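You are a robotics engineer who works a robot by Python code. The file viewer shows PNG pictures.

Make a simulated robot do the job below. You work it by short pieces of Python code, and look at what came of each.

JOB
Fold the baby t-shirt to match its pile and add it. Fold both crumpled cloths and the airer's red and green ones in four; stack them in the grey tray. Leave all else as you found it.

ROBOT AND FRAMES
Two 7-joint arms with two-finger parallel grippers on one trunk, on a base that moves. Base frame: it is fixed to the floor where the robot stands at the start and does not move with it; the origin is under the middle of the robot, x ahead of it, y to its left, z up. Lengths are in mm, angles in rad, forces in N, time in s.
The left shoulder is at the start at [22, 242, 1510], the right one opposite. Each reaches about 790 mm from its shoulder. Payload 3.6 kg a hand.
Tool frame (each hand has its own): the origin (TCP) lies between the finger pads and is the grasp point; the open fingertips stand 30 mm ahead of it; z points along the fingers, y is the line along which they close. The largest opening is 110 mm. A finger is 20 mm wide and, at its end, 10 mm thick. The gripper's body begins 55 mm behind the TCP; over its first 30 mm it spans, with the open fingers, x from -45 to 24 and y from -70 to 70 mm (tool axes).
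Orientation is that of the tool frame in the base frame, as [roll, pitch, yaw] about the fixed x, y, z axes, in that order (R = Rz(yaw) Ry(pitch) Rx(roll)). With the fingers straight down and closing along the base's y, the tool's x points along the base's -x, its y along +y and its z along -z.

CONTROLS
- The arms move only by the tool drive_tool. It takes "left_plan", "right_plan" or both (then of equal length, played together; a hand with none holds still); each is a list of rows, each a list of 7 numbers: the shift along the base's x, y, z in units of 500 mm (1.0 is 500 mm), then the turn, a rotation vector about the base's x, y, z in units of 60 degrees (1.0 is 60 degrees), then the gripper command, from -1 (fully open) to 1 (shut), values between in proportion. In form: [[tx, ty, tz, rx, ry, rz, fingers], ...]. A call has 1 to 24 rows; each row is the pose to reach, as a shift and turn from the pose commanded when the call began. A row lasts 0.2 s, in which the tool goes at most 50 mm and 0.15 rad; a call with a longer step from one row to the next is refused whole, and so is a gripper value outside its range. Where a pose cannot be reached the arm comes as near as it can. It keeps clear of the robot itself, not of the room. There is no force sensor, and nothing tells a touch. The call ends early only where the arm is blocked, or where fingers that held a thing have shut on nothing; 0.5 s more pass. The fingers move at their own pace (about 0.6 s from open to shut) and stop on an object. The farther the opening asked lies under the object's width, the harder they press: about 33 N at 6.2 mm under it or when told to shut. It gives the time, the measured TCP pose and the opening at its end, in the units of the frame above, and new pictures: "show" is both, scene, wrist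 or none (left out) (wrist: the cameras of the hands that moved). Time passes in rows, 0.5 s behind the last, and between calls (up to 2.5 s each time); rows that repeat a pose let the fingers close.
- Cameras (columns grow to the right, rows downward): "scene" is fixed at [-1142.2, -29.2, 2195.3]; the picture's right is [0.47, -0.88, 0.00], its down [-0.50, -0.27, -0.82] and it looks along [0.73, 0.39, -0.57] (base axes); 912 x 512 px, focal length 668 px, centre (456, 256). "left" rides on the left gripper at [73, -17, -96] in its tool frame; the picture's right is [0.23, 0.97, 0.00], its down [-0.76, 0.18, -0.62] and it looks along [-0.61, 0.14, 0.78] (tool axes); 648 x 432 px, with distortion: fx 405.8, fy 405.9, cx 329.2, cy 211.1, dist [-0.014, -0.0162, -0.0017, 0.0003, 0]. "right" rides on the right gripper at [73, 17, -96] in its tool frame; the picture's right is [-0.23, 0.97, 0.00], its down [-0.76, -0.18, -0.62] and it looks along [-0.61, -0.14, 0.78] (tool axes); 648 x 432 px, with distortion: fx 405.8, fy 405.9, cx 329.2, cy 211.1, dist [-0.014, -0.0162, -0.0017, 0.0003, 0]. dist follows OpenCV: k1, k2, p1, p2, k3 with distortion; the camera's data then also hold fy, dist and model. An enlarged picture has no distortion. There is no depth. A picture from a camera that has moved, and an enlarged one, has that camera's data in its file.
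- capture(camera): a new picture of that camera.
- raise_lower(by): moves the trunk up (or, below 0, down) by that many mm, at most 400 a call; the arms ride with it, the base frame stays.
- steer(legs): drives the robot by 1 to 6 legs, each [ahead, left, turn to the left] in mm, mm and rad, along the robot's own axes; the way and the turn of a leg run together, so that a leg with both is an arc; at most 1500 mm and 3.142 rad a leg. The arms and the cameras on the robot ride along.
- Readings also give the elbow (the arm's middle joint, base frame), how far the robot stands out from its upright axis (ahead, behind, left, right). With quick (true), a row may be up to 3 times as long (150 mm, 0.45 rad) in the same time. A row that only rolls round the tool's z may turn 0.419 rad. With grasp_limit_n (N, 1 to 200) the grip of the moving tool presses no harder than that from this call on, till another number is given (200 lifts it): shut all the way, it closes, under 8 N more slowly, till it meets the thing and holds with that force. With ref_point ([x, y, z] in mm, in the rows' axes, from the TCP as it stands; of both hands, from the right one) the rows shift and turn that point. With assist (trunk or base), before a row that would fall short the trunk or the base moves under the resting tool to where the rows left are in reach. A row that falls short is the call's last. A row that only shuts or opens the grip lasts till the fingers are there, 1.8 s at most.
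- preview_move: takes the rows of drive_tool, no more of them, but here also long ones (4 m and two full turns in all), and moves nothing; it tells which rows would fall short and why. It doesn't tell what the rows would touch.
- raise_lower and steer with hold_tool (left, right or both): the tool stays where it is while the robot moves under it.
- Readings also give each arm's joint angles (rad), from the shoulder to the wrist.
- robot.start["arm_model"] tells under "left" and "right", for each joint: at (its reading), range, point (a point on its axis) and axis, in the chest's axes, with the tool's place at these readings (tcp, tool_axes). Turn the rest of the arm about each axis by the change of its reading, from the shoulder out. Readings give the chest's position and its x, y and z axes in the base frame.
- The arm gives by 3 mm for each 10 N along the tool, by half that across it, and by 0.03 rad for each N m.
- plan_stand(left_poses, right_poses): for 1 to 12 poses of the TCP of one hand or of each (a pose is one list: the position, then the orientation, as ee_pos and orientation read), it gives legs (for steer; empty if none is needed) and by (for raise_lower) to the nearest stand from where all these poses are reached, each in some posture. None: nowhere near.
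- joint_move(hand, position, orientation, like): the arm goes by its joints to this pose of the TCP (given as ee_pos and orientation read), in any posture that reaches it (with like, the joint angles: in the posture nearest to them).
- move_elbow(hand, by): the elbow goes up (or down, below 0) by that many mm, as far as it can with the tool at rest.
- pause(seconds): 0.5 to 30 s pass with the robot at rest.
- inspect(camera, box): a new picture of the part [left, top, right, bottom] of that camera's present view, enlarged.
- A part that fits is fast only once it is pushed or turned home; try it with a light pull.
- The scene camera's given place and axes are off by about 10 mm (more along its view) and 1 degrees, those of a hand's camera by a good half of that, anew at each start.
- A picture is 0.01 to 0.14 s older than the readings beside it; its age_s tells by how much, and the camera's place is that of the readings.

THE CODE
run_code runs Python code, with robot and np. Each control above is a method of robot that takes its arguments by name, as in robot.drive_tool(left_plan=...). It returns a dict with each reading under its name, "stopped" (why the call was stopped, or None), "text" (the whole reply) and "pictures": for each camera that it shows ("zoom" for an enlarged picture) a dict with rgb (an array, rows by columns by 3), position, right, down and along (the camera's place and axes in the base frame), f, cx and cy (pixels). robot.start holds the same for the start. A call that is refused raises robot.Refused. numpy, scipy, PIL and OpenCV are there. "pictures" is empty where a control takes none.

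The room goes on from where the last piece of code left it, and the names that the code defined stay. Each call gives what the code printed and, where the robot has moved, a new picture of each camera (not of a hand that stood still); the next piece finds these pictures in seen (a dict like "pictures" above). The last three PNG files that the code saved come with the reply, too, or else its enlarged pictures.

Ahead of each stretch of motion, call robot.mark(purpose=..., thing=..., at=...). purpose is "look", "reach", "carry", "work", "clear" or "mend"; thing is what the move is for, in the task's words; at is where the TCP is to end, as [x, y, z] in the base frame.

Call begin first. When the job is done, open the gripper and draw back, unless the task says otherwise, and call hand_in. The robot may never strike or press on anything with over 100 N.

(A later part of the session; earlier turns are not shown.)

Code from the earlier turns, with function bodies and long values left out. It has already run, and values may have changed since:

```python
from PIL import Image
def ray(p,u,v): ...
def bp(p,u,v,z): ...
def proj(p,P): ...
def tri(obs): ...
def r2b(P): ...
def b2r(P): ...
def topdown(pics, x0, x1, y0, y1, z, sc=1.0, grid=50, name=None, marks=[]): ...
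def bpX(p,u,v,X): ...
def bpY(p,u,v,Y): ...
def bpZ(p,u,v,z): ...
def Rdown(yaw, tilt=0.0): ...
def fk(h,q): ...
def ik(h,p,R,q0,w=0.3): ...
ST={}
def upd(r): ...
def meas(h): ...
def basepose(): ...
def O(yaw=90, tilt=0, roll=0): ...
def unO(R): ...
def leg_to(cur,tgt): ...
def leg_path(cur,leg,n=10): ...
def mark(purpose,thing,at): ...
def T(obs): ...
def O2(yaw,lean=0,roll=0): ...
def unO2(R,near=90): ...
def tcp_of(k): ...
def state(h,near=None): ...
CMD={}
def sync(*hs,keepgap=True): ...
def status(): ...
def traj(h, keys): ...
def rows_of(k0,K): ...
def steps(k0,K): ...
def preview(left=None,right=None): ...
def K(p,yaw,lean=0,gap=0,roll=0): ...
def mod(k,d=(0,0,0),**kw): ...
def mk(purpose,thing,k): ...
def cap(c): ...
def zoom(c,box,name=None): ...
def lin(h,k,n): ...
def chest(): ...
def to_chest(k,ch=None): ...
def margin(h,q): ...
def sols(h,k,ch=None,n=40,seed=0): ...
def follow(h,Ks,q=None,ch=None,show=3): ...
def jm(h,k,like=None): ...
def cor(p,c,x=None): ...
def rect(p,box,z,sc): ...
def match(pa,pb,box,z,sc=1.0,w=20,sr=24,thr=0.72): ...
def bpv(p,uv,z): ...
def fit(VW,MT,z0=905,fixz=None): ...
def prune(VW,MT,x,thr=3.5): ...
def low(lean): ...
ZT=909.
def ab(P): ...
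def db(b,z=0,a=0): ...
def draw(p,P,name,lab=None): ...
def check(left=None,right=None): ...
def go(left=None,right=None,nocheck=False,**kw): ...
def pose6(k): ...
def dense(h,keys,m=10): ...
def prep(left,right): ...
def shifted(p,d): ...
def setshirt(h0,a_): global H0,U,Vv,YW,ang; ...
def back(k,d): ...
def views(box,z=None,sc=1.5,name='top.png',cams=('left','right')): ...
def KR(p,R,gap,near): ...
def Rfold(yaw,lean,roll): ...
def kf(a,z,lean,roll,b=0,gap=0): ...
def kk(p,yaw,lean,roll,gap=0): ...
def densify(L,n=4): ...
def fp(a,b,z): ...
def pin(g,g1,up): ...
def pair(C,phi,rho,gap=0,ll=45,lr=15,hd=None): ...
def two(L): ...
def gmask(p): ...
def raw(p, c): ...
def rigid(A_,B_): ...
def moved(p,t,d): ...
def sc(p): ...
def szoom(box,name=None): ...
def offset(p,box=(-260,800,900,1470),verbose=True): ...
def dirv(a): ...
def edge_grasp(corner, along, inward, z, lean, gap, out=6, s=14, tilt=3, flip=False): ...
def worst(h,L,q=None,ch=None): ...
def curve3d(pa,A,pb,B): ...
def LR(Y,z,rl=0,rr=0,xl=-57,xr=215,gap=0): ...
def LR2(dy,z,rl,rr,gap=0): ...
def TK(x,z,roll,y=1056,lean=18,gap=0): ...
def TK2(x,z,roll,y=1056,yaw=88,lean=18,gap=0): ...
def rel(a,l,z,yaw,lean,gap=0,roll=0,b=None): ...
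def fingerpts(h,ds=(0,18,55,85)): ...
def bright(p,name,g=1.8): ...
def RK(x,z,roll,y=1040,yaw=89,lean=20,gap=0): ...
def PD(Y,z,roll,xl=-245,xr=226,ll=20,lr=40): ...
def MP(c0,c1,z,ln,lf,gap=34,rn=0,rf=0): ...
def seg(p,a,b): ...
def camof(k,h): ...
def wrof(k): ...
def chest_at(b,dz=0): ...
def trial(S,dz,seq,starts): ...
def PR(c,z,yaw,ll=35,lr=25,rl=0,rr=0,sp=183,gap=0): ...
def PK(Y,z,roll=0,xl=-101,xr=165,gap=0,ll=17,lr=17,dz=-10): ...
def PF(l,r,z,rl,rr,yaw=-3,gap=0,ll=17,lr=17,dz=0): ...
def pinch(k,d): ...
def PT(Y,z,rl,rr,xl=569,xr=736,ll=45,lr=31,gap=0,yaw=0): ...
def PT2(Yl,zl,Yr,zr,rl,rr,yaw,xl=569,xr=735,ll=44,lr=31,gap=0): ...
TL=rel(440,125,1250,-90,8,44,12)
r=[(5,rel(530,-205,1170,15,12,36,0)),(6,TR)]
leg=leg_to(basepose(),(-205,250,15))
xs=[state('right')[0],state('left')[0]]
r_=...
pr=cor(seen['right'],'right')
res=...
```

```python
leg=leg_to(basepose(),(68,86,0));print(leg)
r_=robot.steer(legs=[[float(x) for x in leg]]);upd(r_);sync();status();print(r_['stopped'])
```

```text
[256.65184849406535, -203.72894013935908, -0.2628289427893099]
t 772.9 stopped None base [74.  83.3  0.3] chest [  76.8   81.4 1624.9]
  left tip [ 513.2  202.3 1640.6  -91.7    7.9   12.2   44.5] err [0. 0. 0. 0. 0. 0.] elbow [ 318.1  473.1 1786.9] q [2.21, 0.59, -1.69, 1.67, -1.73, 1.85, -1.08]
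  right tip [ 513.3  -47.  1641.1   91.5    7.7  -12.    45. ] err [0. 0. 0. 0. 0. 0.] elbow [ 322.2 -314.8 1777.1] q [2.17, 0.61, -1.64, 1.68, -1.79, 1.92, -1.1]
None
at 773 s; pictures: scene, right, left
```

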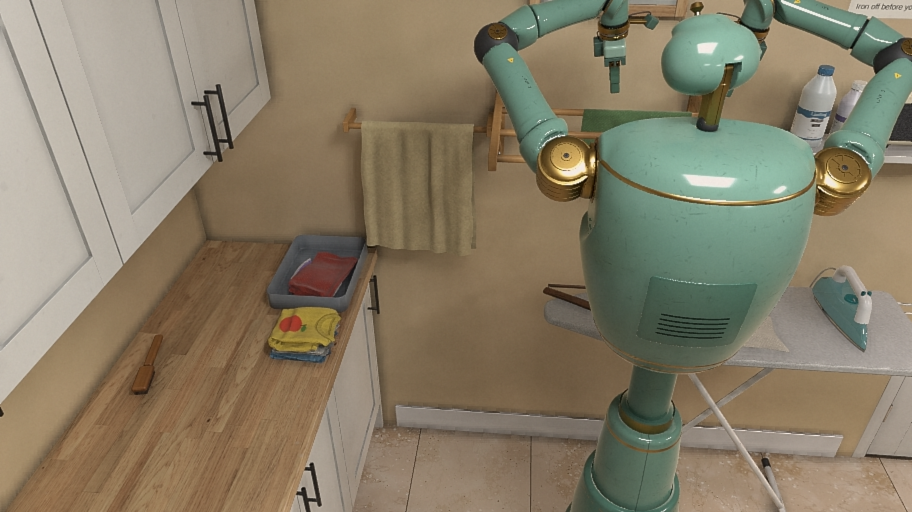

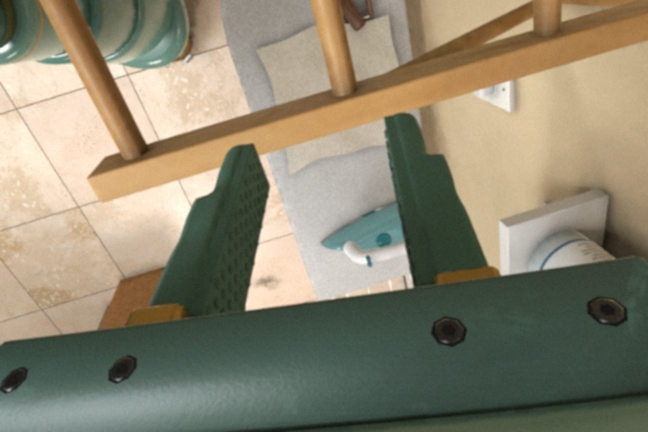

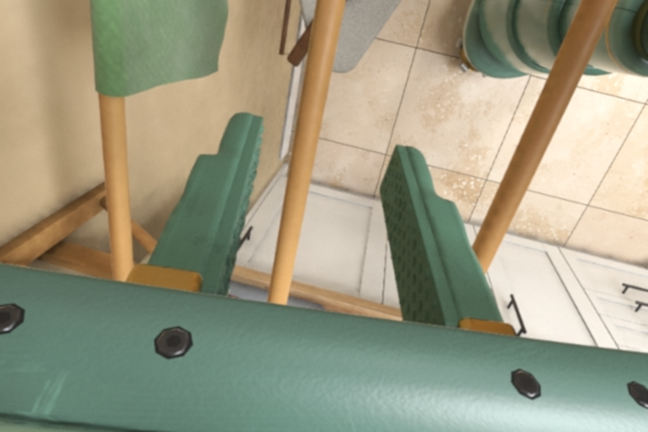

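```python
pl0=cor(seen['left'],'left');pr0=cor(seen['right'],'right')
for uv in [(110,96),(122,270),(105,0)]: print('L rear',bpZ(pl0,*uv,1490).round())
for uv in [(330,5),(280,295)]: print('L mid',bpZ(pl0,*uv,1488).round())
for uv in [(595,5),(483,255)]: print('L front',bpZ(pl0,*uv,1488).round())
for uv in [(546,30),(343,92),(133,153)]: print('R ends',bpZ(pr0,*uv,1488).round())
print('flap corner',bpX(pl0,218,68,705).round())
print([round(seg(camof(kk([0,115,0],-90,ln,20),'left'),camof(kk([0,-115,0],90,ln,-20),'right'),camof(kk([0,-115,0],90,ln,-20),'right')+1e-3)) for ln in (8,14,20)])
```

```text
L rear [ 702.  261. 1490.]
L rear [ 699.  433. 1490.]
L rear [ 703.  193. 1490.]
L mid [ 549.  163. 1488.]
L mid [ 542.  409. 1488.]
L front [ 395.  127. 1488.]
L front [ 389.  310. 1488.]
R ends [ 703.  -62. 1488.]
R ends [ 549.  -69. 1488.]
R ends [ 394.  -72. 1488.]
flap corner [ 705.  274. 1272.]
[120, 149, 179]
at 773 s; pictures: none, as the robot has not moved
```

```python
def PG(x,z,t,yl=243,yr=-9,gap=46,ln=10):
    return (kk([x,yl,z],-90,ln,t,gap),kk([x,yr,z],90,ln,-t,gap))
L=[(6,PG(672,1575,20))];l,r=two(L)
print(check(l,r))
mk('reach','green cloth',PG(702,1486,20)[1])
go(l,r)
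```

```text
every row is in reach
t 774.6 stopped None base [74.  83.3  0.4] chest [  75.5   81.9 1625.2]
  left tip [ 670.5  244.3 1575.2  -93.5    9.5   20.3   44.5] err [-1.5  1.3  0.2 -0.1  0.1  0. ] elbow [ 362.3  446.7 1731.1] q [1.96, 0.49, -1.75, 1.21, -1.81, 1.58, -1.36]
  right tip [ 670.7   -8.5 1575.4   93.7    9.4  -20.2   45. ] err [-1.3  0.5  0.4  0.3  0.   0.1] elbow [ 383.  -234.1 1728.1] q [1.93, 0.34, -1.68, 1.15, -1.88, 1.62, -1.26]
at 775 s; pictures: scene, right, left
```

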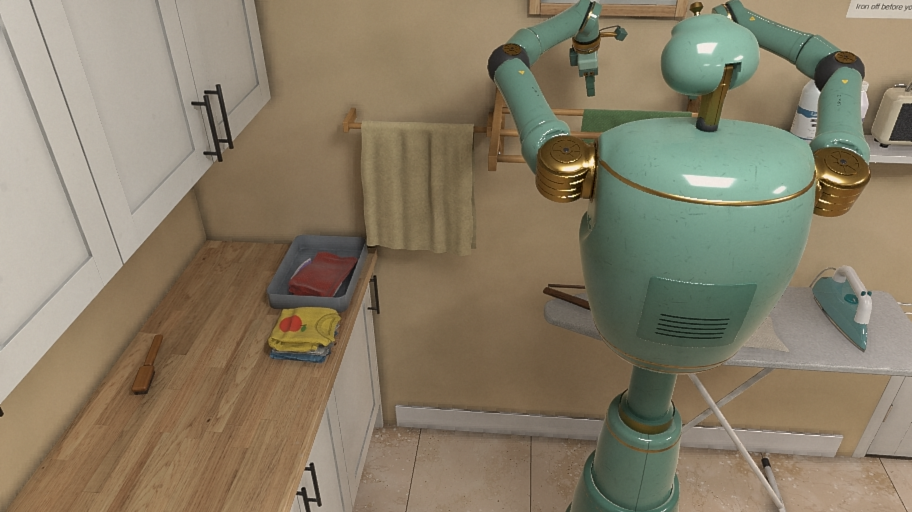

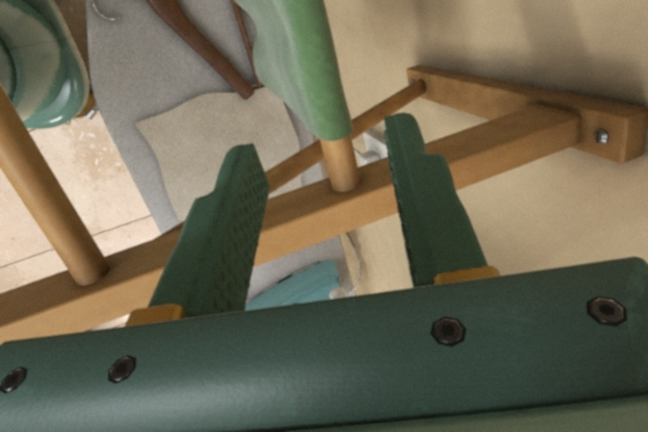

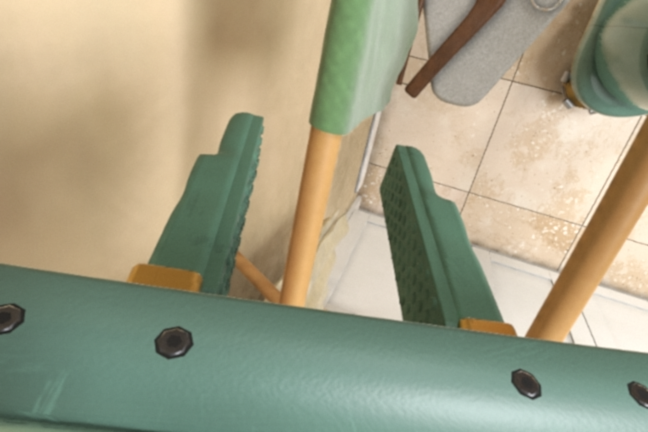

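```python
pl1=cor(seen['left'],'left');pr1=cor(seen['right'],'right')
print('left edge top',T([(pl0,111,96),(pl1,326,131)]))
print('rod end right',T([(pr0,546,36),(pr1,345,192)]))
print('mid rod end',T([(pr0,343,96),(pr1,90,284)]))
for z in (1480,1488,1496):
    print(z,'L',bpZ(pl1,326,128,z).round(1),bpZ(pl1,293,300,z).round(1),bpZ(pl0,110,98,z).round(1),bpZ(pl0,122,270,z).round(1),'R',bpZ(pr1,337,140,z).round(1),bpZ(pr1,344,185,z).round(1),bpZ(pr0,546,28,z).round(1))
zl=cor(zoom('left',[270,60,420,190]),'left');zr=cor(zoom('right',[260,80,420,210]),'right')
Image.fromarray(np.hstack([zl['rgb'],zr['rgb']])).save('lr.png')
```

```text
left edge top (array([ 694.3,  257.1, 1500.3]), [0.5, 0.5])
rod end right (array([ 695.8,  -63.8, 1499.9]), [0.5, 0.5])
mid rod end (array([ 546.6,  -68.4, 1500.8]), [0.4, 0.4])
1480 L [ 699.6  262.1 1480. ] [ 696.3  393.6 1480. ] [ 709.3  266.5 1480. ] [ 706.1  442.6 1480. ] R [ 702.8  -39.  1480. ] [ 701.3  -69.3 1480. ] [ 708.7  -62.7 1480. ]
1488 L [ 697.6  259.8 1488. ] [ 694.5  386.6 1488. ] [ 703.8  263.3 1488. ] [ 700.6  434.6 1488. ] R [ 700.7  -36.2 1488. ] [ 699.3  -65.5 1488. ] [ 703.2  -60.8 1488. ]
1496 L [ 695.7  257.4 1496. ] [ 692.6  379.6 1496. ] [ 698.2  260.  1496. ] [ 695.2  426.6 1496. ] R [ 698.7  -33.5 1496. ] [ 697.3  -61.7 1496. ] [ 697.8  -58.9 1496. ]
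at 775 s; pictures: lr.png
```

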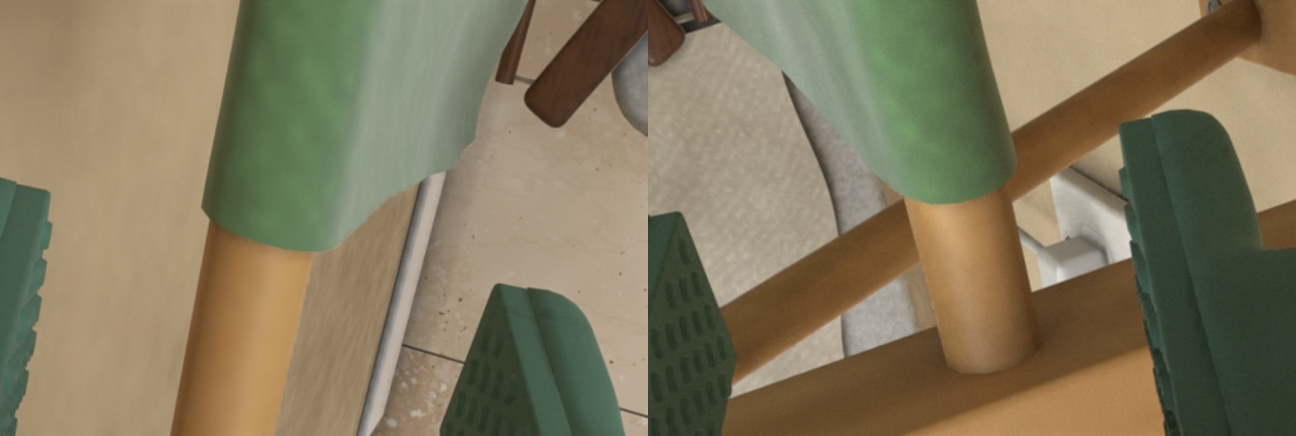

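```python
def goF(left,right,lim):
    Ks,n=prep(left,right);assert n<=24
    r_=robot.drive_tool(**{h+'_plan':rows_of(CMD[h],Ks[h]) for h in Ks},grasp_limit_n=lim);upd(r_)
    for h in Ks: CMD[h]=Ks[h][-1].copy()
    status();return r_
u=np.array([np.sin(np.radians(20)),0,-np.cos(np.radians(20))])
gl=kk(np.array([696+1.4,240-1,1495])+5*u,-90,6,20,40);gr=kk(np.array([698.5+1.3,-15.5,1493.5])+5*u,90,6,-20,40)
print(check([(3,back(gl,25)),(3,gl)],[(3,back(gr,25)),(3,gr)]))
go([(3,back(gl,25)),(3,gl)],[(3,back(gr,25)),(3,gr)])
zl=cor(zoom('left',[220,50,440,230]),'left');zr=cor(zoom('right',[210,50,430,230]),'right')
Image.fromarray(np.hstack([zl['rgb'],zr['rgb']])).save('lr.png')
```

```text
every row is in reach
t 776.4 stopped None base [73.9 83.4  0.4] chest [  76.4   82.2 1625. ]
  left tip [ 698.8  240.4 1490.5  -92.2    5.9   20.1   41.6] err [-0.3  1.4  0.2 -0.1  0.3 -0. ] elbow [ 382.8  425.9 1692. ] q [1.82, 0.42, -1.79, 1.14, -1.88, 1.45, -1.29]
  right tip [ 701.2  -14.1 1488.8   92.1    5.5  -20.1   39. ] err [-0.3  1.4 -0.   0.  -0.1  0. ] elbow [ 398.8 -216.9 1686.1] q [1.78, 0.28, -1.74, 1.06, -1.95, 1.49, -1.23]
at 776 s; pictures: scene, right, left, lr.png
```

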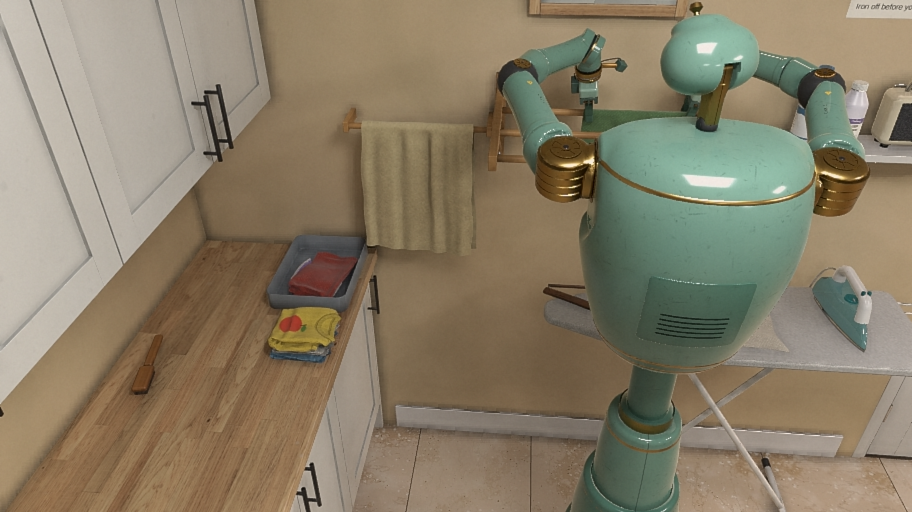

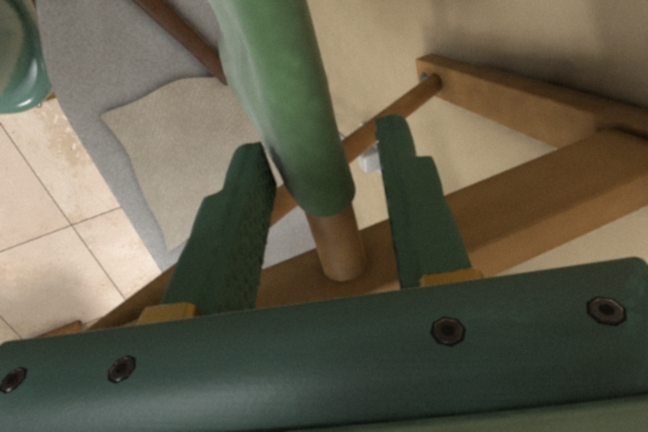

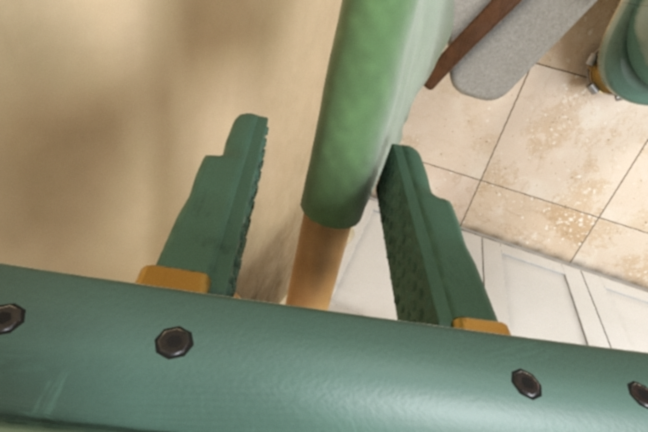

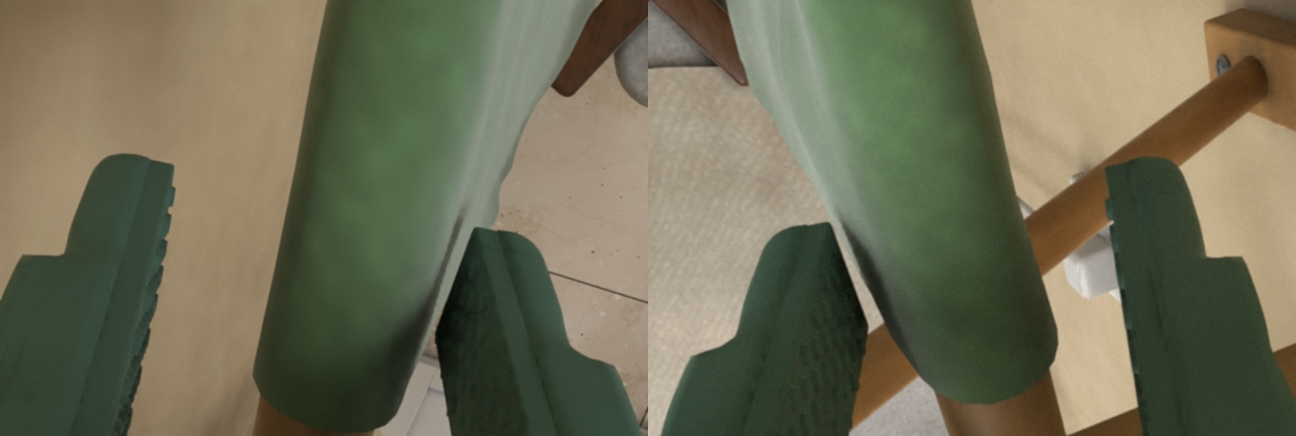

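```python
pl2=cor(seen['left'],'left');pr2=cor(seen['right'],'right')
def axis_fit(obs,y):
    # each obs: picture and a pixel on the rod's centre line; rod along Y -> intersect in the XZ plane
    A=[];b=[]
    for p,u_,v_ in obs:
        p1,p2=bpZ(p,u_,v_,1450),bpZ(p,u_,v_,1550);d=(p2-p1)[[0,2]];n=np.array([d[1],-d[0]])/np.linalg.norm(d);A.append(n);b.append(n@p1[[0,2]])
    return np.linalg.lstsq(np.array(A),np.array(b),rcond=None)[0].round(1)
print('L',axis_fit([(pl0,111,102),(pl1,324,138),(pl2,324,236)],260),'R',axis_fit([(pr0,546,20),(pr1,338,148),(pr2,332,224)],-40))
for z in (1485,1490,1495): print(z,bpZ(pl2,324,236,z).round(1),bpZ(pr2,332,224,z).round(1))
print('edge L',T([(pl1,326,131),(pl2,333,227)]),'edge R',T([(pr1,337,140),(pr2,327,216)]))
print(state('left').round(1),state('right').round(1))
```

```text
L [ 694.2 1500.9] R [ 698.7 1494.3]
1485 [ 696.8  276.  1485. ] [ 700.3  -47.9 1485. ]
1490 [ 695.9  272.5 1490. ] [ 699.4  -44.4 1490. ]
1495 [ 695.  269. 1495.] [ 698.5  -41.  1495. ]
edge L (array([ 691.2,  254.7, 1509.4]), [0.8, 0.8]) edge R (array([ 695.8,  -29.9, 1505.8]), [0.3, 0.3])
[ 698.8  240.4 1490.5  -92.2    5.9   20.1   41.6] [ 701.2  -14.1 1488.8   92.1    5.5  -20.1   39. ]
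at 776 s; pictures: none, as the robot has not moved
```

```python
mk('work','green cloth',back(gr,30))
cl=mod(back(gl,1),(-2,0,0),gap=0);cr=mod(back(gr,1),gap=0)
goF([(1,mod(gl,(-2,0,0),gap=30)),(4,cl)],[(1,mod(gr,gap=30)),(4,cr)],9)
goF([(10,back(cl,24)),(3,back(cl,40))],[(10,back(cr,24)),(3,back(cr,40))],9)
zl=cor(zoom('left',[220,30,440,230]),'left');zr=cor(zoom('right',[210,30,430,230]),'right')
Image.fromarray(np.hstack([zl['rgb'],zr['rgb']])).save('lr.png')
```

```text
t 778.7 stopped None base [73.9 83.4  0.3] chest [  75.5   82.2 1625. ]
  left tip [ 694.2  239.5 1490.3  -92.     5.6   20.    20.3] err [-2.6  0.4 -0.9  0.1 -0.  -0.1] elbow [ 382.5  428.4 1693. ] q [1.82, 0.43, -1.79, 1.16, -1.89, 1.45, -1.27]
  right tip [ 699.4  -14.7 1488.9   92.2    5.5  -19.8   20.3] err [-1.7  0.9 -0.8  0.1 -0.1  0.3] elbow [ 398.8 -216.9 1686.1] q [1.78, 0.28, -1.74, 1.06, -1.94, 1.5, -1.24]
t 781.3 stopped stopped in row 11 (left hand): the held thing left the tool; the commanded pose is now the measured one base [74.  83.3  0.4] chest [  76.7   82.3 1624.8]
  left tip [ 688.1  242.9 1513.1  -91.9    5.6   20.2    0. ] err [  5.   -0.4 -15.5   0.1  -0.    0.1] elbow [ 376.5  434.2 1706. ] q [1.87, 0.45, -1.79, 1.2, -1.88, 1.49, -1.28]
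  right tip [ 692.8  -17.  1511.9   92.2    5.6  -20.2    0. ] err [  5.2   2.8 -15.2   0.1  -0.   -0.1] elbow [ 394.2 -224.8 1700. ] q [1.83, 0.3, -1.73, 1.1, -1.94, 1.53, -1.23]
at 782 s; pictures: scene, right, left, lr.png
```

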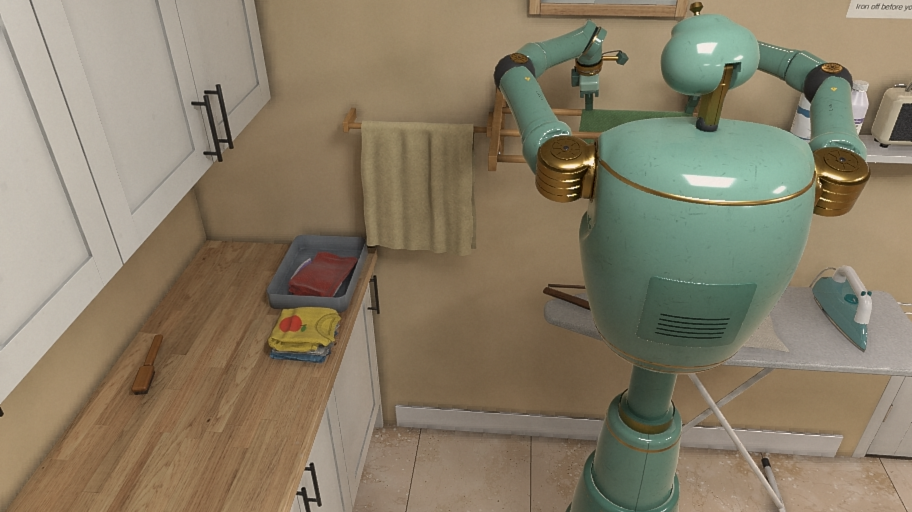

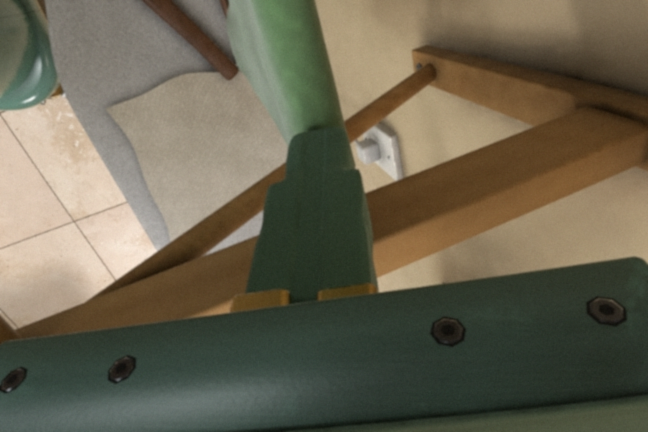

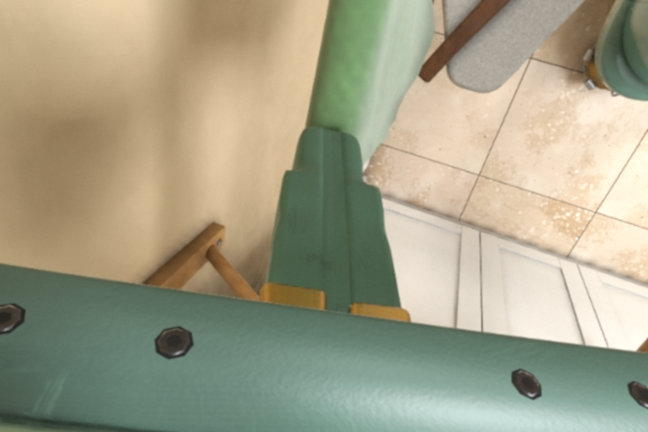

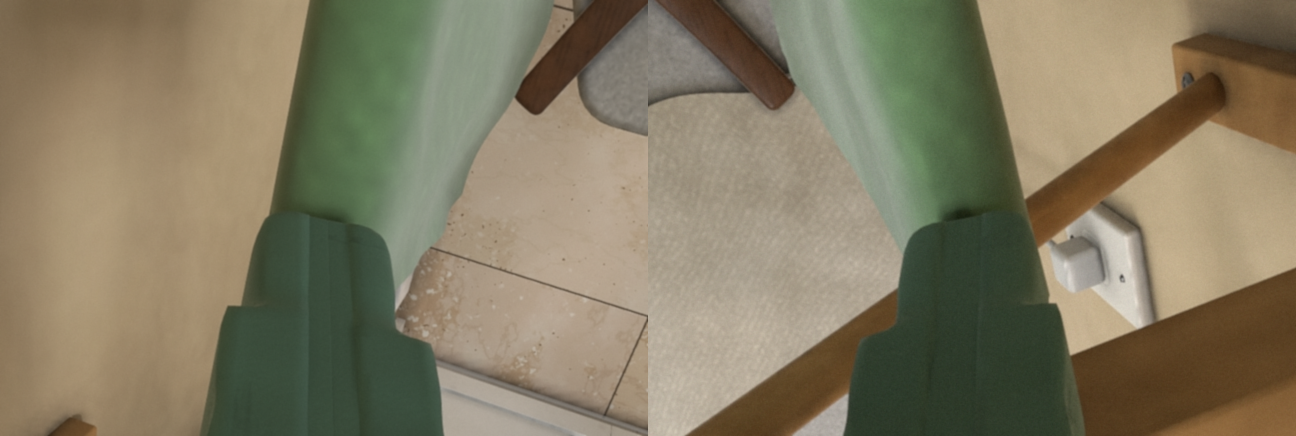

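```python
sync()
axl=np.array([694.4+2,240-0.5,1498.5]);axr=np.array([698.3+1.5,-15.3,1496])
def PA(d,gap): return kk(axl+d*u,-90,6,20,gap),kk(axr+d*u,90,6,-20,gap)
mk('mend','green cloth',PA(24,0)[1])
L=[(2,PA(-18,36)),(4,PA(25,36)),(4,PA(24,0))]
l,r=two(L);print(check(l,r))
goF(l,r,12)
l,r=two([(8,PA(2,0))])
goF(l,r,12)
zl=cor(zoom('left',[220,30,440,260]),'left');zr=cor(zoom('right',[210,30,430,260]),'right')
Image.fromarray(np.hstack([zl['rgb'],zr['rgb']])).save('lr.png')
za=szoom([560,80,720,150]);bright(za,'z1.png',1.2)
```

```text
every row is in reach
t 785.6 stopped None base [73.9 83.4  0.3] chest [  74.1   82.4 1625. ]
  left tip [ 700.   239.5 1474.3  -91.8    5.7   20.    20. ] err [-4.6  0.  -1.7  0.3  0.  -0.1] elbow [ 386.5  422.2 1683. ] q [1.79, 0.41, -1.79, 1.12, -1.89, 1.42, -1.28]
  right tip [ 705.1  -15.1 1472.7   92.2    5.3  -20.    20.3] err [-2.9  0.2 -0.7  0.1 -0.4  0.1] elbow [ 401.2 -211.5 1676. ] q [1.75, 0.26, -1.74, 1.02, -1.94, 1.47, -1.24]
t 787.5 stopped None base [73.9 83.4  0.4] chest [  74.7   82.4 1625.2]
  left tip [ 693.1  238.3 1493.6  -91.6    5.7   19.2   20. ] err [-4.  -1.2 -3.   0.4  0.1 -0.9] elbow [ 382.9  423.8 1695.1] q [1.83, 0.41, -1.8, 1.14, -1.87, 1.47, -1.29]
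  right tip [ 698.   -15.  1492.2   92.2    5.4  -19.9   20. ] err [-2.5  0.3 -1.9  0.2 -0.3  0.2] elbow [ 398.4 -218.  1688. ] q [1.79, 0.28, -1.74, 1.06, -1.94, 1.5, -1.23]
at 788 s; pictures: scene, right, left, lr.png, z1.png
```

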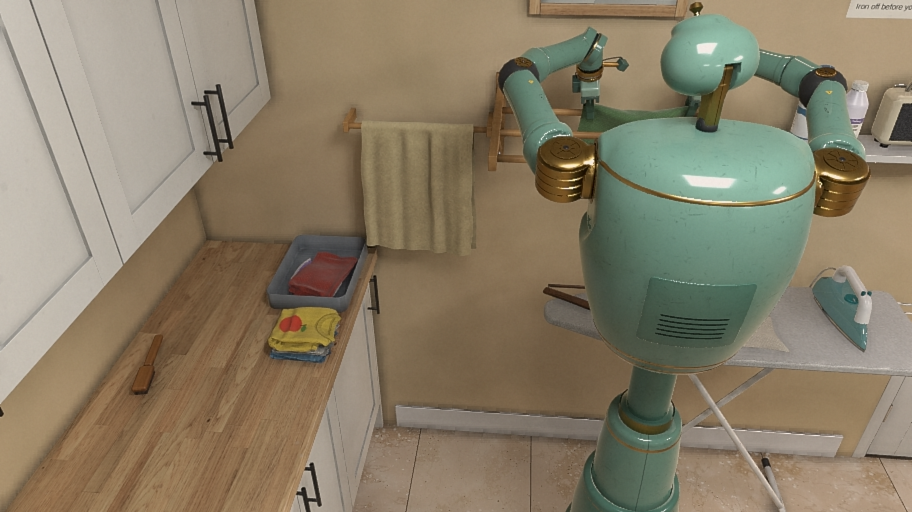

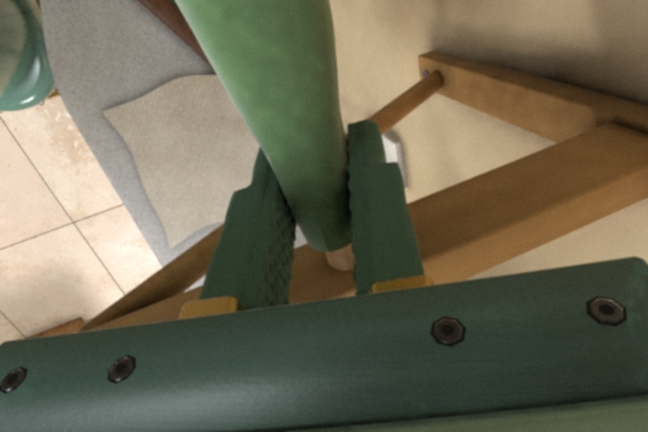

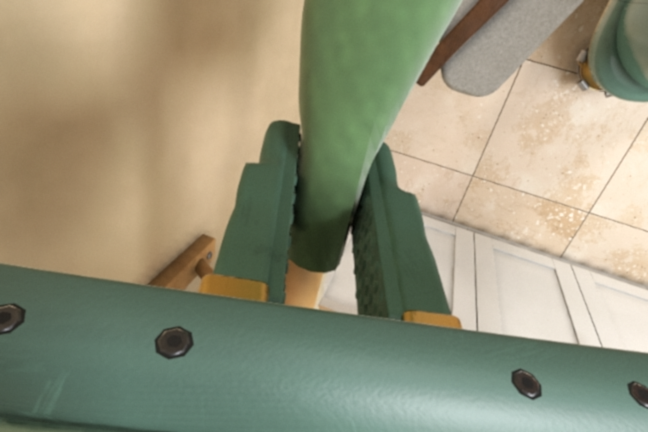

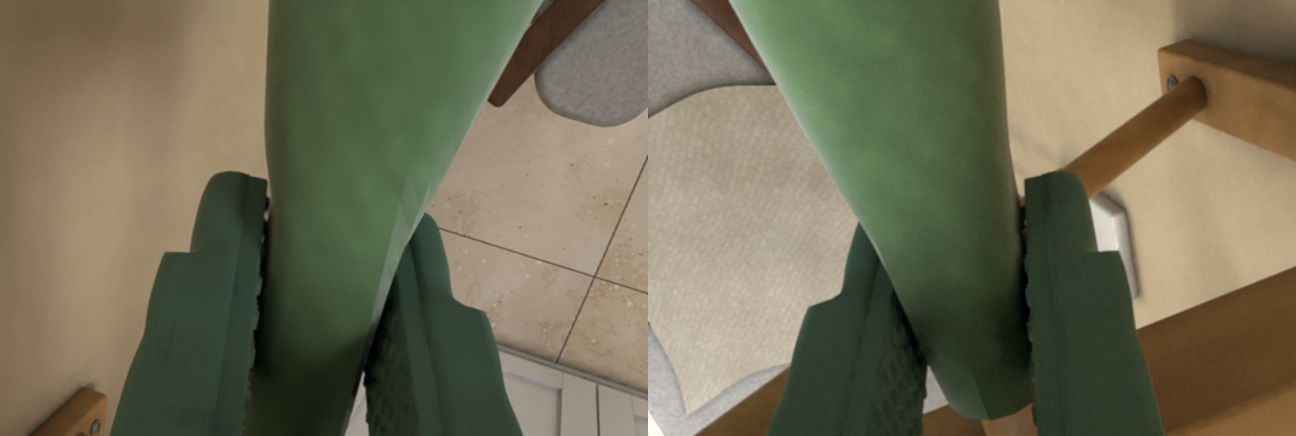

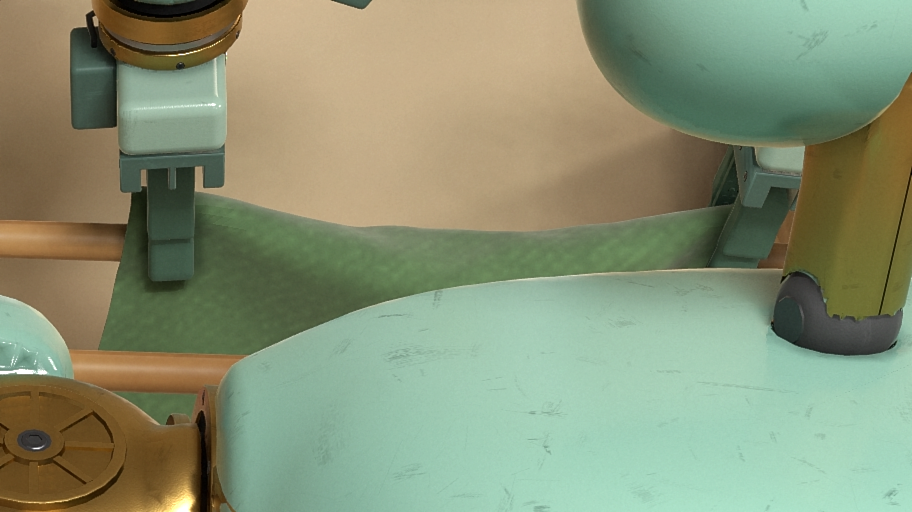

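```python
axl2=axl+[-3.5,0,0];axr2=axr+[-2,0,0]
d={'left':2.,'right':2.}
def PA2(h): return kk((axl2 if h=='left' else axr2)+d[h]*u,-90 if h=='left' else 90,6,20 if h=='left' else -20,0)
for i in range(6):
    g_={h:state(h)[6] for h in d}
    if all(v<7 for v in g_.values()): break
    for h in d:
        if g_[h]>=7: d[h]-=(4 if i==0 else 2)
    r_=goF([(2,PA2('left'))],[(2,PA2('right'))],22);print(d)
    if r_['stopped']: sync();break
zl=cor(zoom('left',[220,30,440,260]),'left');zr=cor(zoom('right',[210,30,430,260]),'right')
Image.fromarray(np.hstack([zl['rgb'],zr['rgb']])).save('lr.png')
za=szoom([560,80,720,150]);bright(za,'z1.png',1.2)
```

```text
t 789.0 stopped None base [74.  83.3  0.3] chest [  77.6   82.  1625. ]
  left tip [ 692.5  238.6 1494.6  -91.8    5.6   19.3   19.5] err [ 0.2 -0.9 -5.8  0.3 -0.  -0.8] elbow [ 381.4  427.7 1697.1] q [1.84, 0.42, -1.8, 1.17, -1.87, 1.47, -1.28]
  right tip [ 697.3  -15.  1494.4   92.4    5.3  -19.4   19.8] err [ 0.2  0.3 -3.5  0.3 -0.4  0.7] elbow [ 397.2 -218.3 1691.1] q [1.8, 0.28, -1.74, 1.07, -1.93, 1.51, -1.24]
{'left': -2.0, 'right': -2.0}
t 789.6 stopped None base [73.9 83.4  0.4] chest [  78.6   82.3 1624.7]
  left tip [ 692.1  238.7 1495.4  -91.7    5.6   19.3   19.8] err [ 0.6 -0.8 -6.8  0.4 -0.  -0.8] elbow [ 380.9  429.1 1697.1] q [1.84, 0.43, -1.8, 1.17, -1.88, 1.48, -1.27]
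  right tip [ 697.3  -15.1 1494.5   92.4    5.2  -19.4   19.8] err [ 0.9  0.2 -5.2  0.3 -0.4  0.7] elbow [ 397.2 -219.4 1691.1] q [1.8, 0.29, -1.74, 1.08, -1.93, 1.51, -1.24]
{'left': -4.0, 'right': -4.0}
t 790.9 stopped None base [74.  83.3  0.3] chest [  73.8   82.2 1625.1]
  left tip [ 688.   238.7 1509.5  -92.1    5.7   20.4    2.1] err [-2.8 -0.8  5.4 -0.   0.1  0.3] elbow [ 378.6  431.4 1703.1] q [1.86, 0.43, -1.79, 1.19, -1.88, 1.48, -1.27]
  right tip [ 693.8  -15.3 1507.2   92.4    5.5  -20.5    2.1] err [-2.   0.   5.6  0.3 -0.1 -0.4] elbow [ 396.2 -221.  1696. ] q [1.82, 0.29, -1.74, 1.09, -1.94, 1.51, -1.23]
{'left': -6.0, 'right': -6.0}
at 792 s; pictures: scene, right, left, lr.png, z1.png
```

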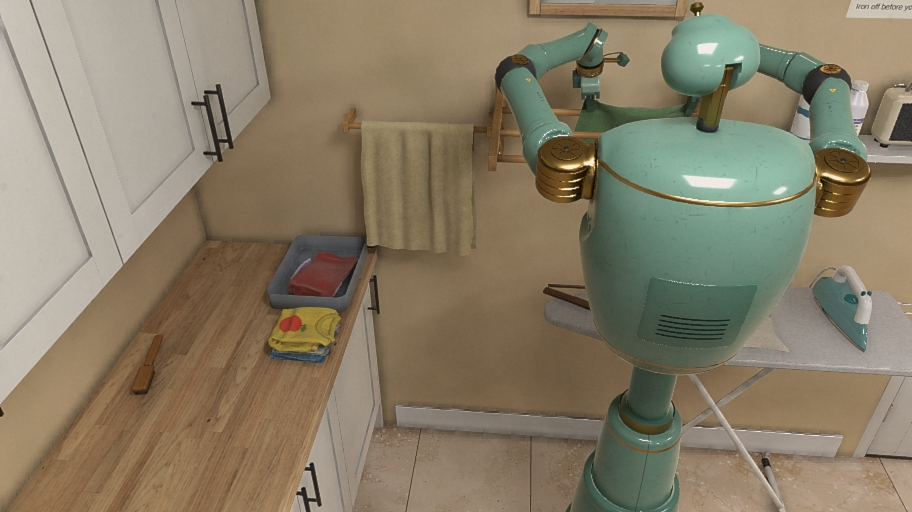

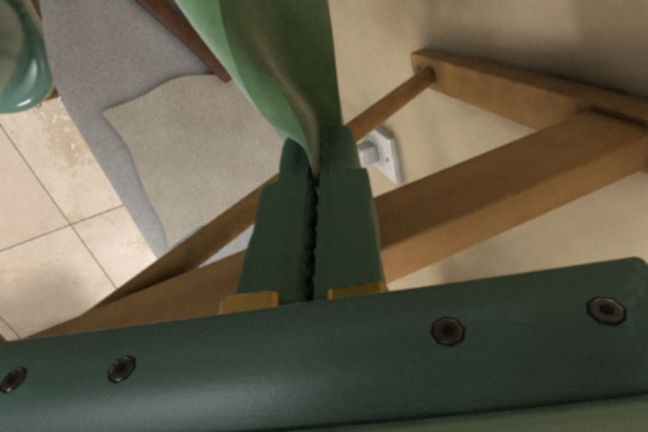

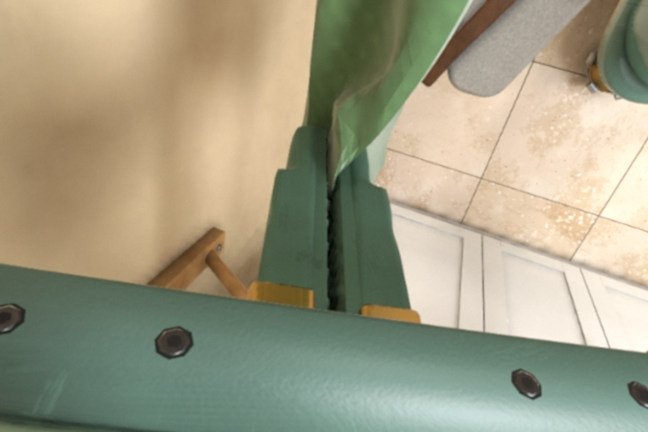

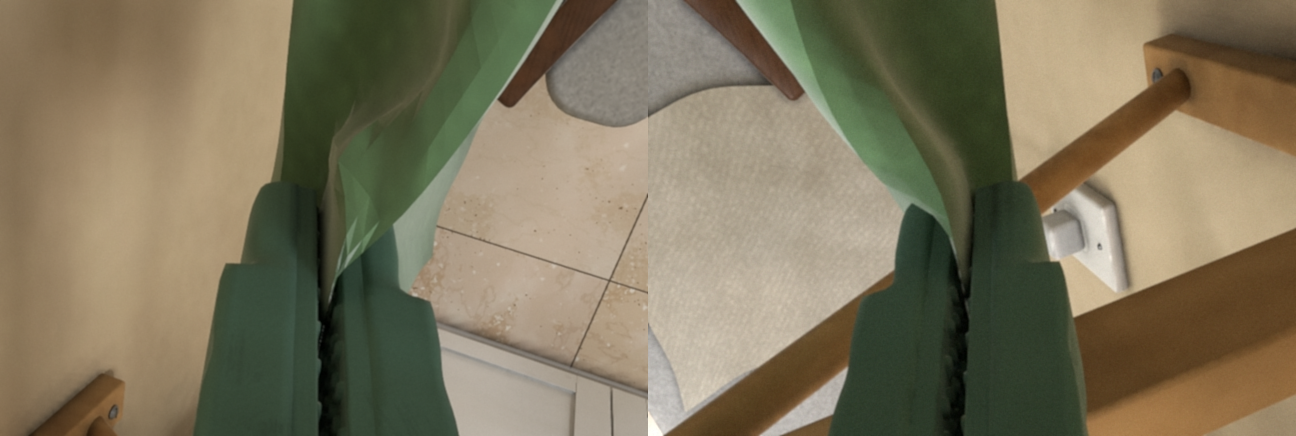

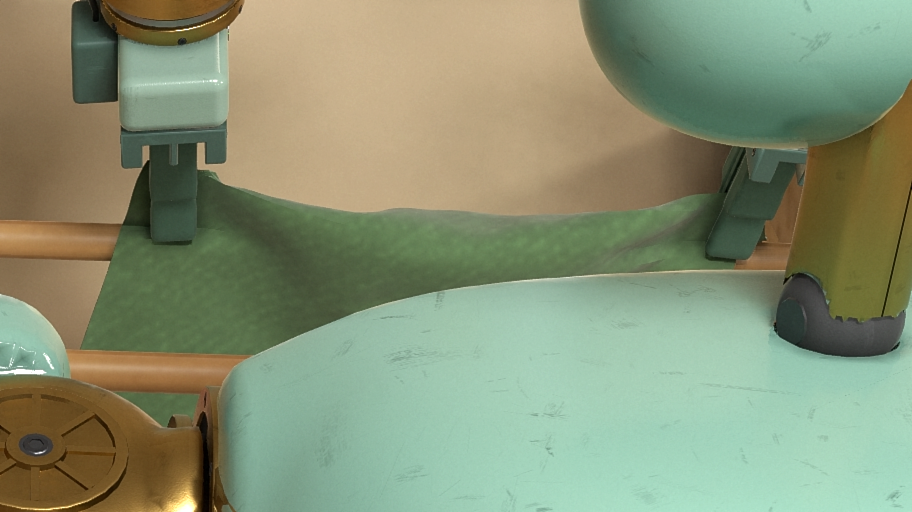

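```python
def PG2(x,z,t,yl=243,yr=-18,ln=8): return (kk([x,yl,z],-90,ln,t,0),kk([x,yr,z],90,ln,-t,0))
L=[(3,PG2(686,1560,20,240,-16,6)),(5,PG2(672,1690,26)),(3,PG2(630,1745,26,238,-23)),(4,PG2(524,1745,18,216,-45))]
l,r=two(L)
print(worst('left',[CMD['left']]+[k for n,k in l]),worst('right',[CMD['right']]+[k for n,k in r]),check(l,r))
mk('carry','green cloth',r[-1][1])
if 'every row' in check(l,r): goF(l,r,200)
za=szoom([520,0,760,190]);bright(za,'z1.png',1.2)
```

```text
(0, np.float64(0.57), np.float64(378.0)) (0, np.float64(0.6), np.float64(395.0)) every row is in reach
t 796.2 stopped None base [74.  83.3  0.4] chest [  76.8   82.2 1624.9]
  left tip [ 522.9  215.5 1745.3  -92.3    7.5   18.4    2.1] err [-1.1 -0.5  0.3  0.2 -0.1  0.2] elbow [ 289.7  452.6 1834. ] q [2.4, 0.51, -1.72, 1.43, -1.72, 2.0, -1.31]
  right tip [ 523.   -45.3 1744.6   92.3    7.3  -18.1    2.1] err [-1.  -0.3 -0.4 -0.2 -0.3  0.1] elbow [ 296.9 -285.3 1831.3] q [2.38, 0.51, -1.68, 1.43, -1.76, 2.03, -1.3]
at 797 s; pictures: scene, right, left, z1.png
```

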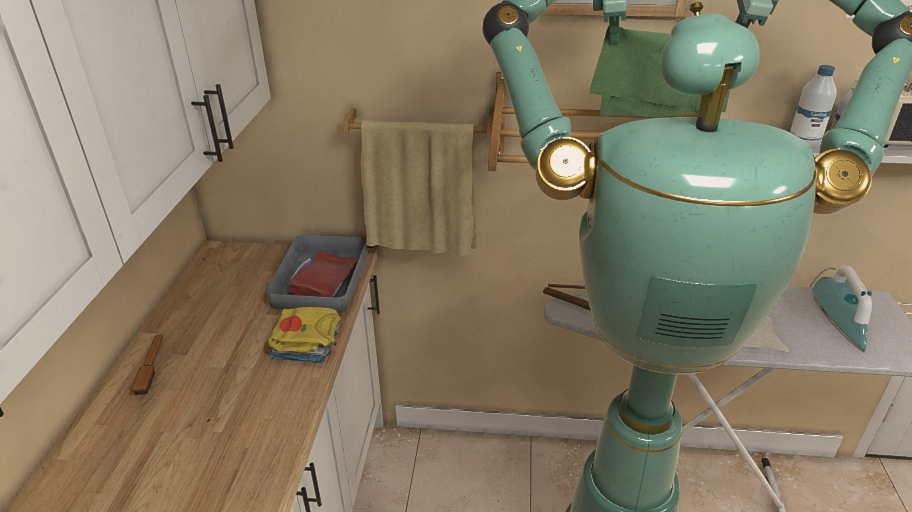

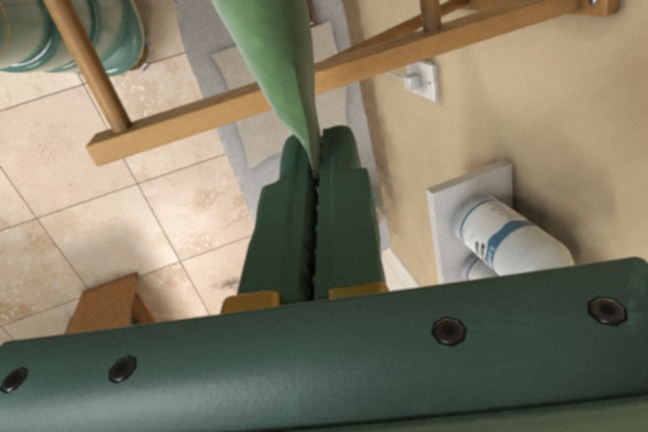

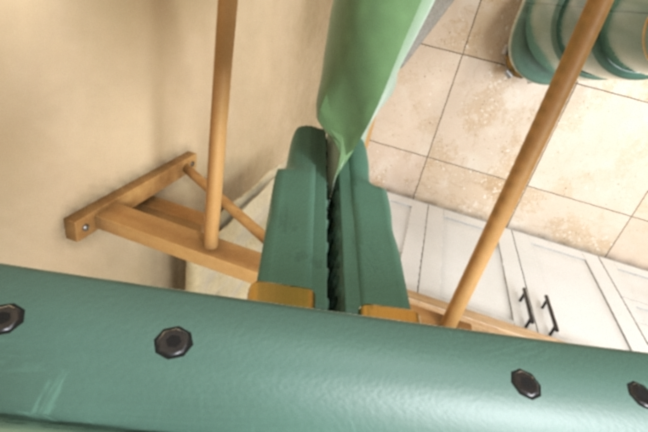

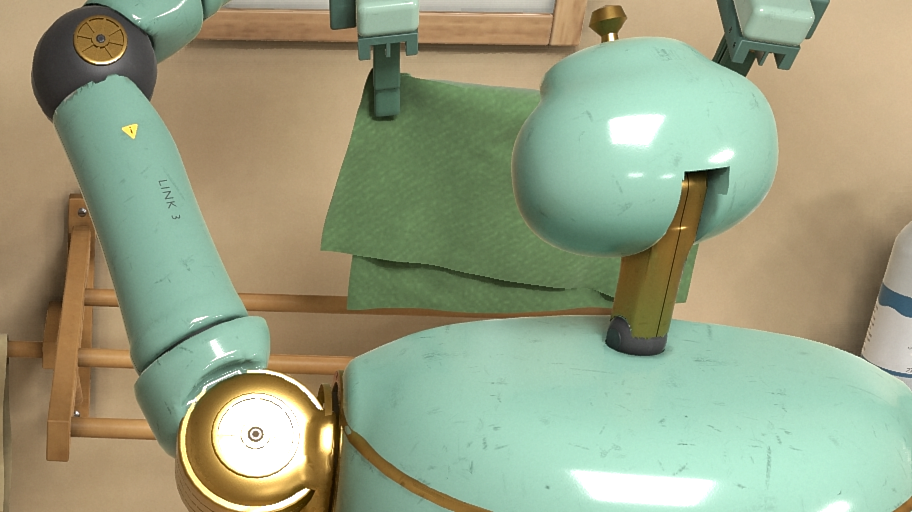

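```python
za=szoom([570,10,750,130]);bright(za,'z1.png',1.2)
```

```text
at 798 s; pictures: z1.png
```

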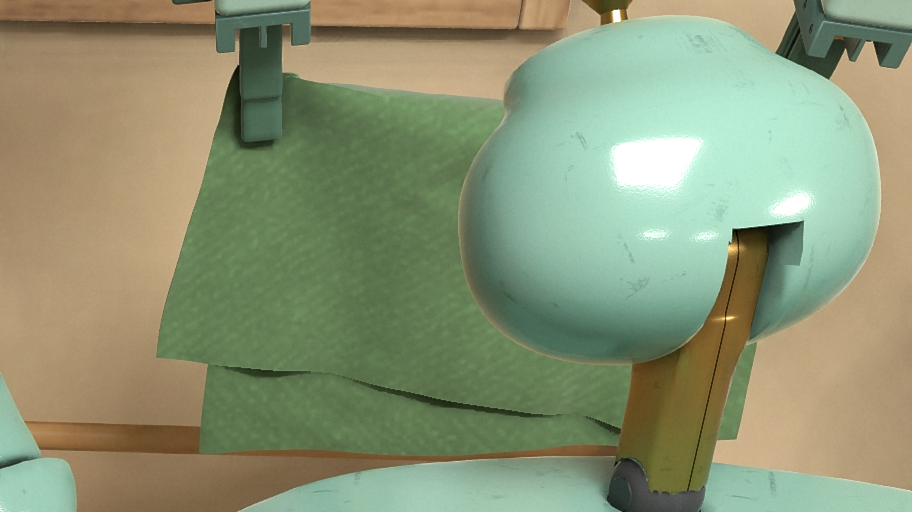

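```python
b0=basepose();w1=(-120,250,30);w2=(5,530,90)
legs=[[float(x) for x in leg_to(b0,w1)],[float(x) for x in leg_to(w1,w2)]];print(legs)
mark('carry','green cloth',[5,1000,1000])
r_=robot.steer(legs=legs);upd(r_);sync();status();print(r_['stopped'])
```

```text
[[-145.0591884324473, 214.13254600396752, 0.515769832808989], [319.38175794257785, 33.245196902885134, 1.0471975511965976]]
t 805.2 stopped None base [  8.7 525.1  90. ] chest [   8.1  525.4 1624.9]
  left tip [-121.4  973.  1745.4   -2.8    7.5   18.     2.1] err [0. 0. 0. 0. 0. 0.] elbow [-359.   741.3 1835.1] q [2.4, 0.51, -1.72, 1.42, -1.72, 2.01, -1.32]
  right tip [ 139.3  970.6 1745.1  182.3    7.7  -18.2    2.1] err [0. 0. 0. 0. 0. 0.] elbow [ 378.4  742.  1830.1] q [2.38, 0.51, -1.68, 1.43, -1.75, 2.03, -1.3]
None
at 806 s; pictures: scene, right, left
```

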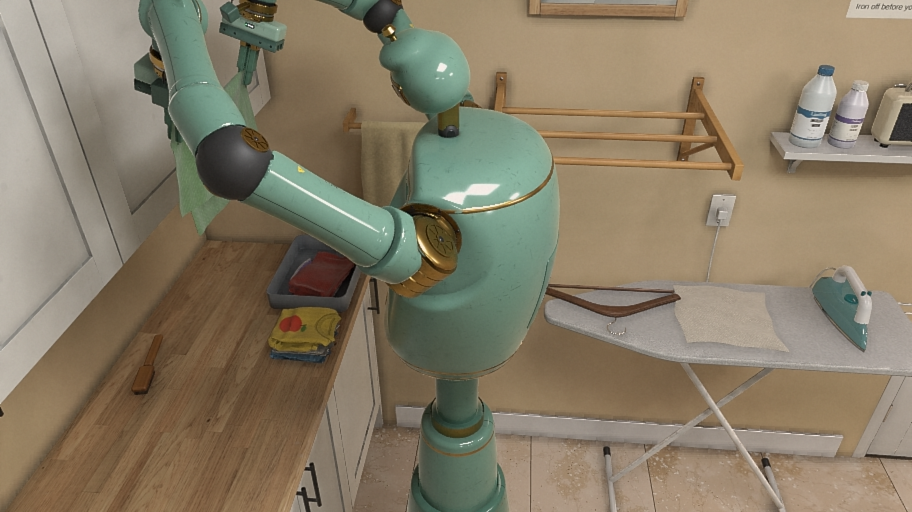

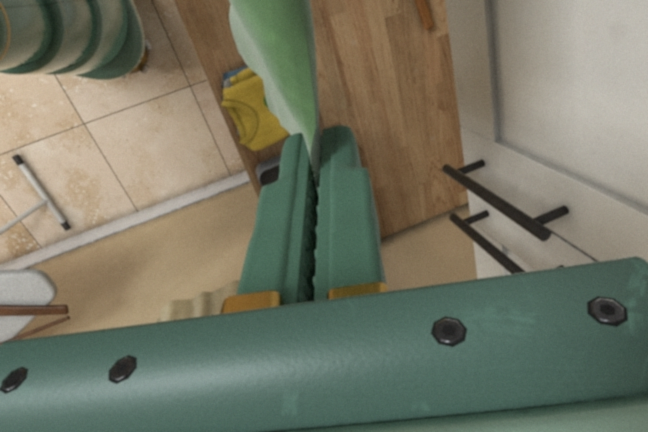

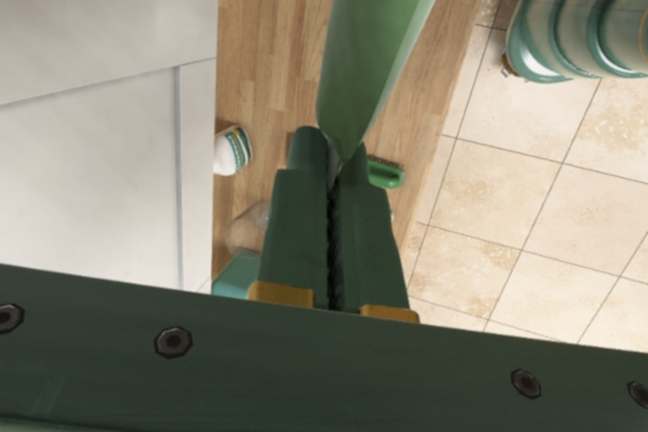

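```python
pl=cor(seen['left'],'left');pr=cor(seen['right'],'right')
for uv in [(476,0),(440,125),(405,235)]: print('L edge',bpZ(pl,*uv,ZT).round())
for uv in [(178,0),(215,100),(254,198)]: print('R edge',bpZ(pr,*uv,ZT).round())
print('pile',bpZ(pr,224,72,ZT+5).round(),bpZ(pr,247,149,ZT+50).round())
print('board nose',bpZ(pr,58,290,880).round())
```

```text
L edge [-44. 903. 909.]
L edge [-306.  887.  909.]
L edge [-615.  876.  909.]
R edge [ 70. 900. 909.]
R edge [280. 902. 909.]
R edge [543. 911. 909.]
pile [226. 942. 914.] [395. 936. 959.]
board nose [636. 348. 880.]
at 806 s; pictures: none, as the robot has not moved
```

```python
mark('carry','green cloth',[20,1130,930])
r_=robot.raise_lower(by=-390);upd(r_);sync();status()
CMD['left'][6]=0;CMD['right'][6]=0
def PK(Y,z,roll=0,xl=-108,xr=153,gap=0,ll=10,lr=10,yaw=2):
    return (kk([xl,Y-4,ZT+z],yaw,ll,roll,gap),kk([xr,Y+4,ZT+z],180+yaw,lr,-roll,gap))
L=[(4,PK(872,330,8)),(5,PK(868,135,4)),(3,PK(950,112,10)),(4,PK(1060,62,20)),(3,PK(1118,18,24))]
l,r=two(L)
print(worst('left',[CMD['left']]+[k for n,k in l]),worst('right',[CMD['right']]+[k for n,k in r]),check(l,r))
```

```text
t 811.8 stopped None base [  8.7 525.1  90. ] chest [   8.5  562.9 1235.7]
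  left tip [-120.9  971.1 1356.8   -2.9    7.4   18.     2.1] err [0. 0. 0. 0. 0. 0.] elbow [-376.   770.3 1441. ] q [2.52, 0.57, -1.64, 1.56, -1.74, 2.06, -1.23]
  right tip [ 140.1  969.2 1356.5  182.3    7.7  -18.3    2.1] err [0. 0. 0. 0. 0. 0.] elbow [ 395.2  768.8 1439.1] q [2.52, 0.57, -1.62, 1.57, -1.75, 2.07, -1.22]
(0, np.float64(0.14), np.float64(-368.0)) (0, np.float64(0.16), np.float64(474.0)) every row is in reach
at 812 s; pictures: scene, right, left
```

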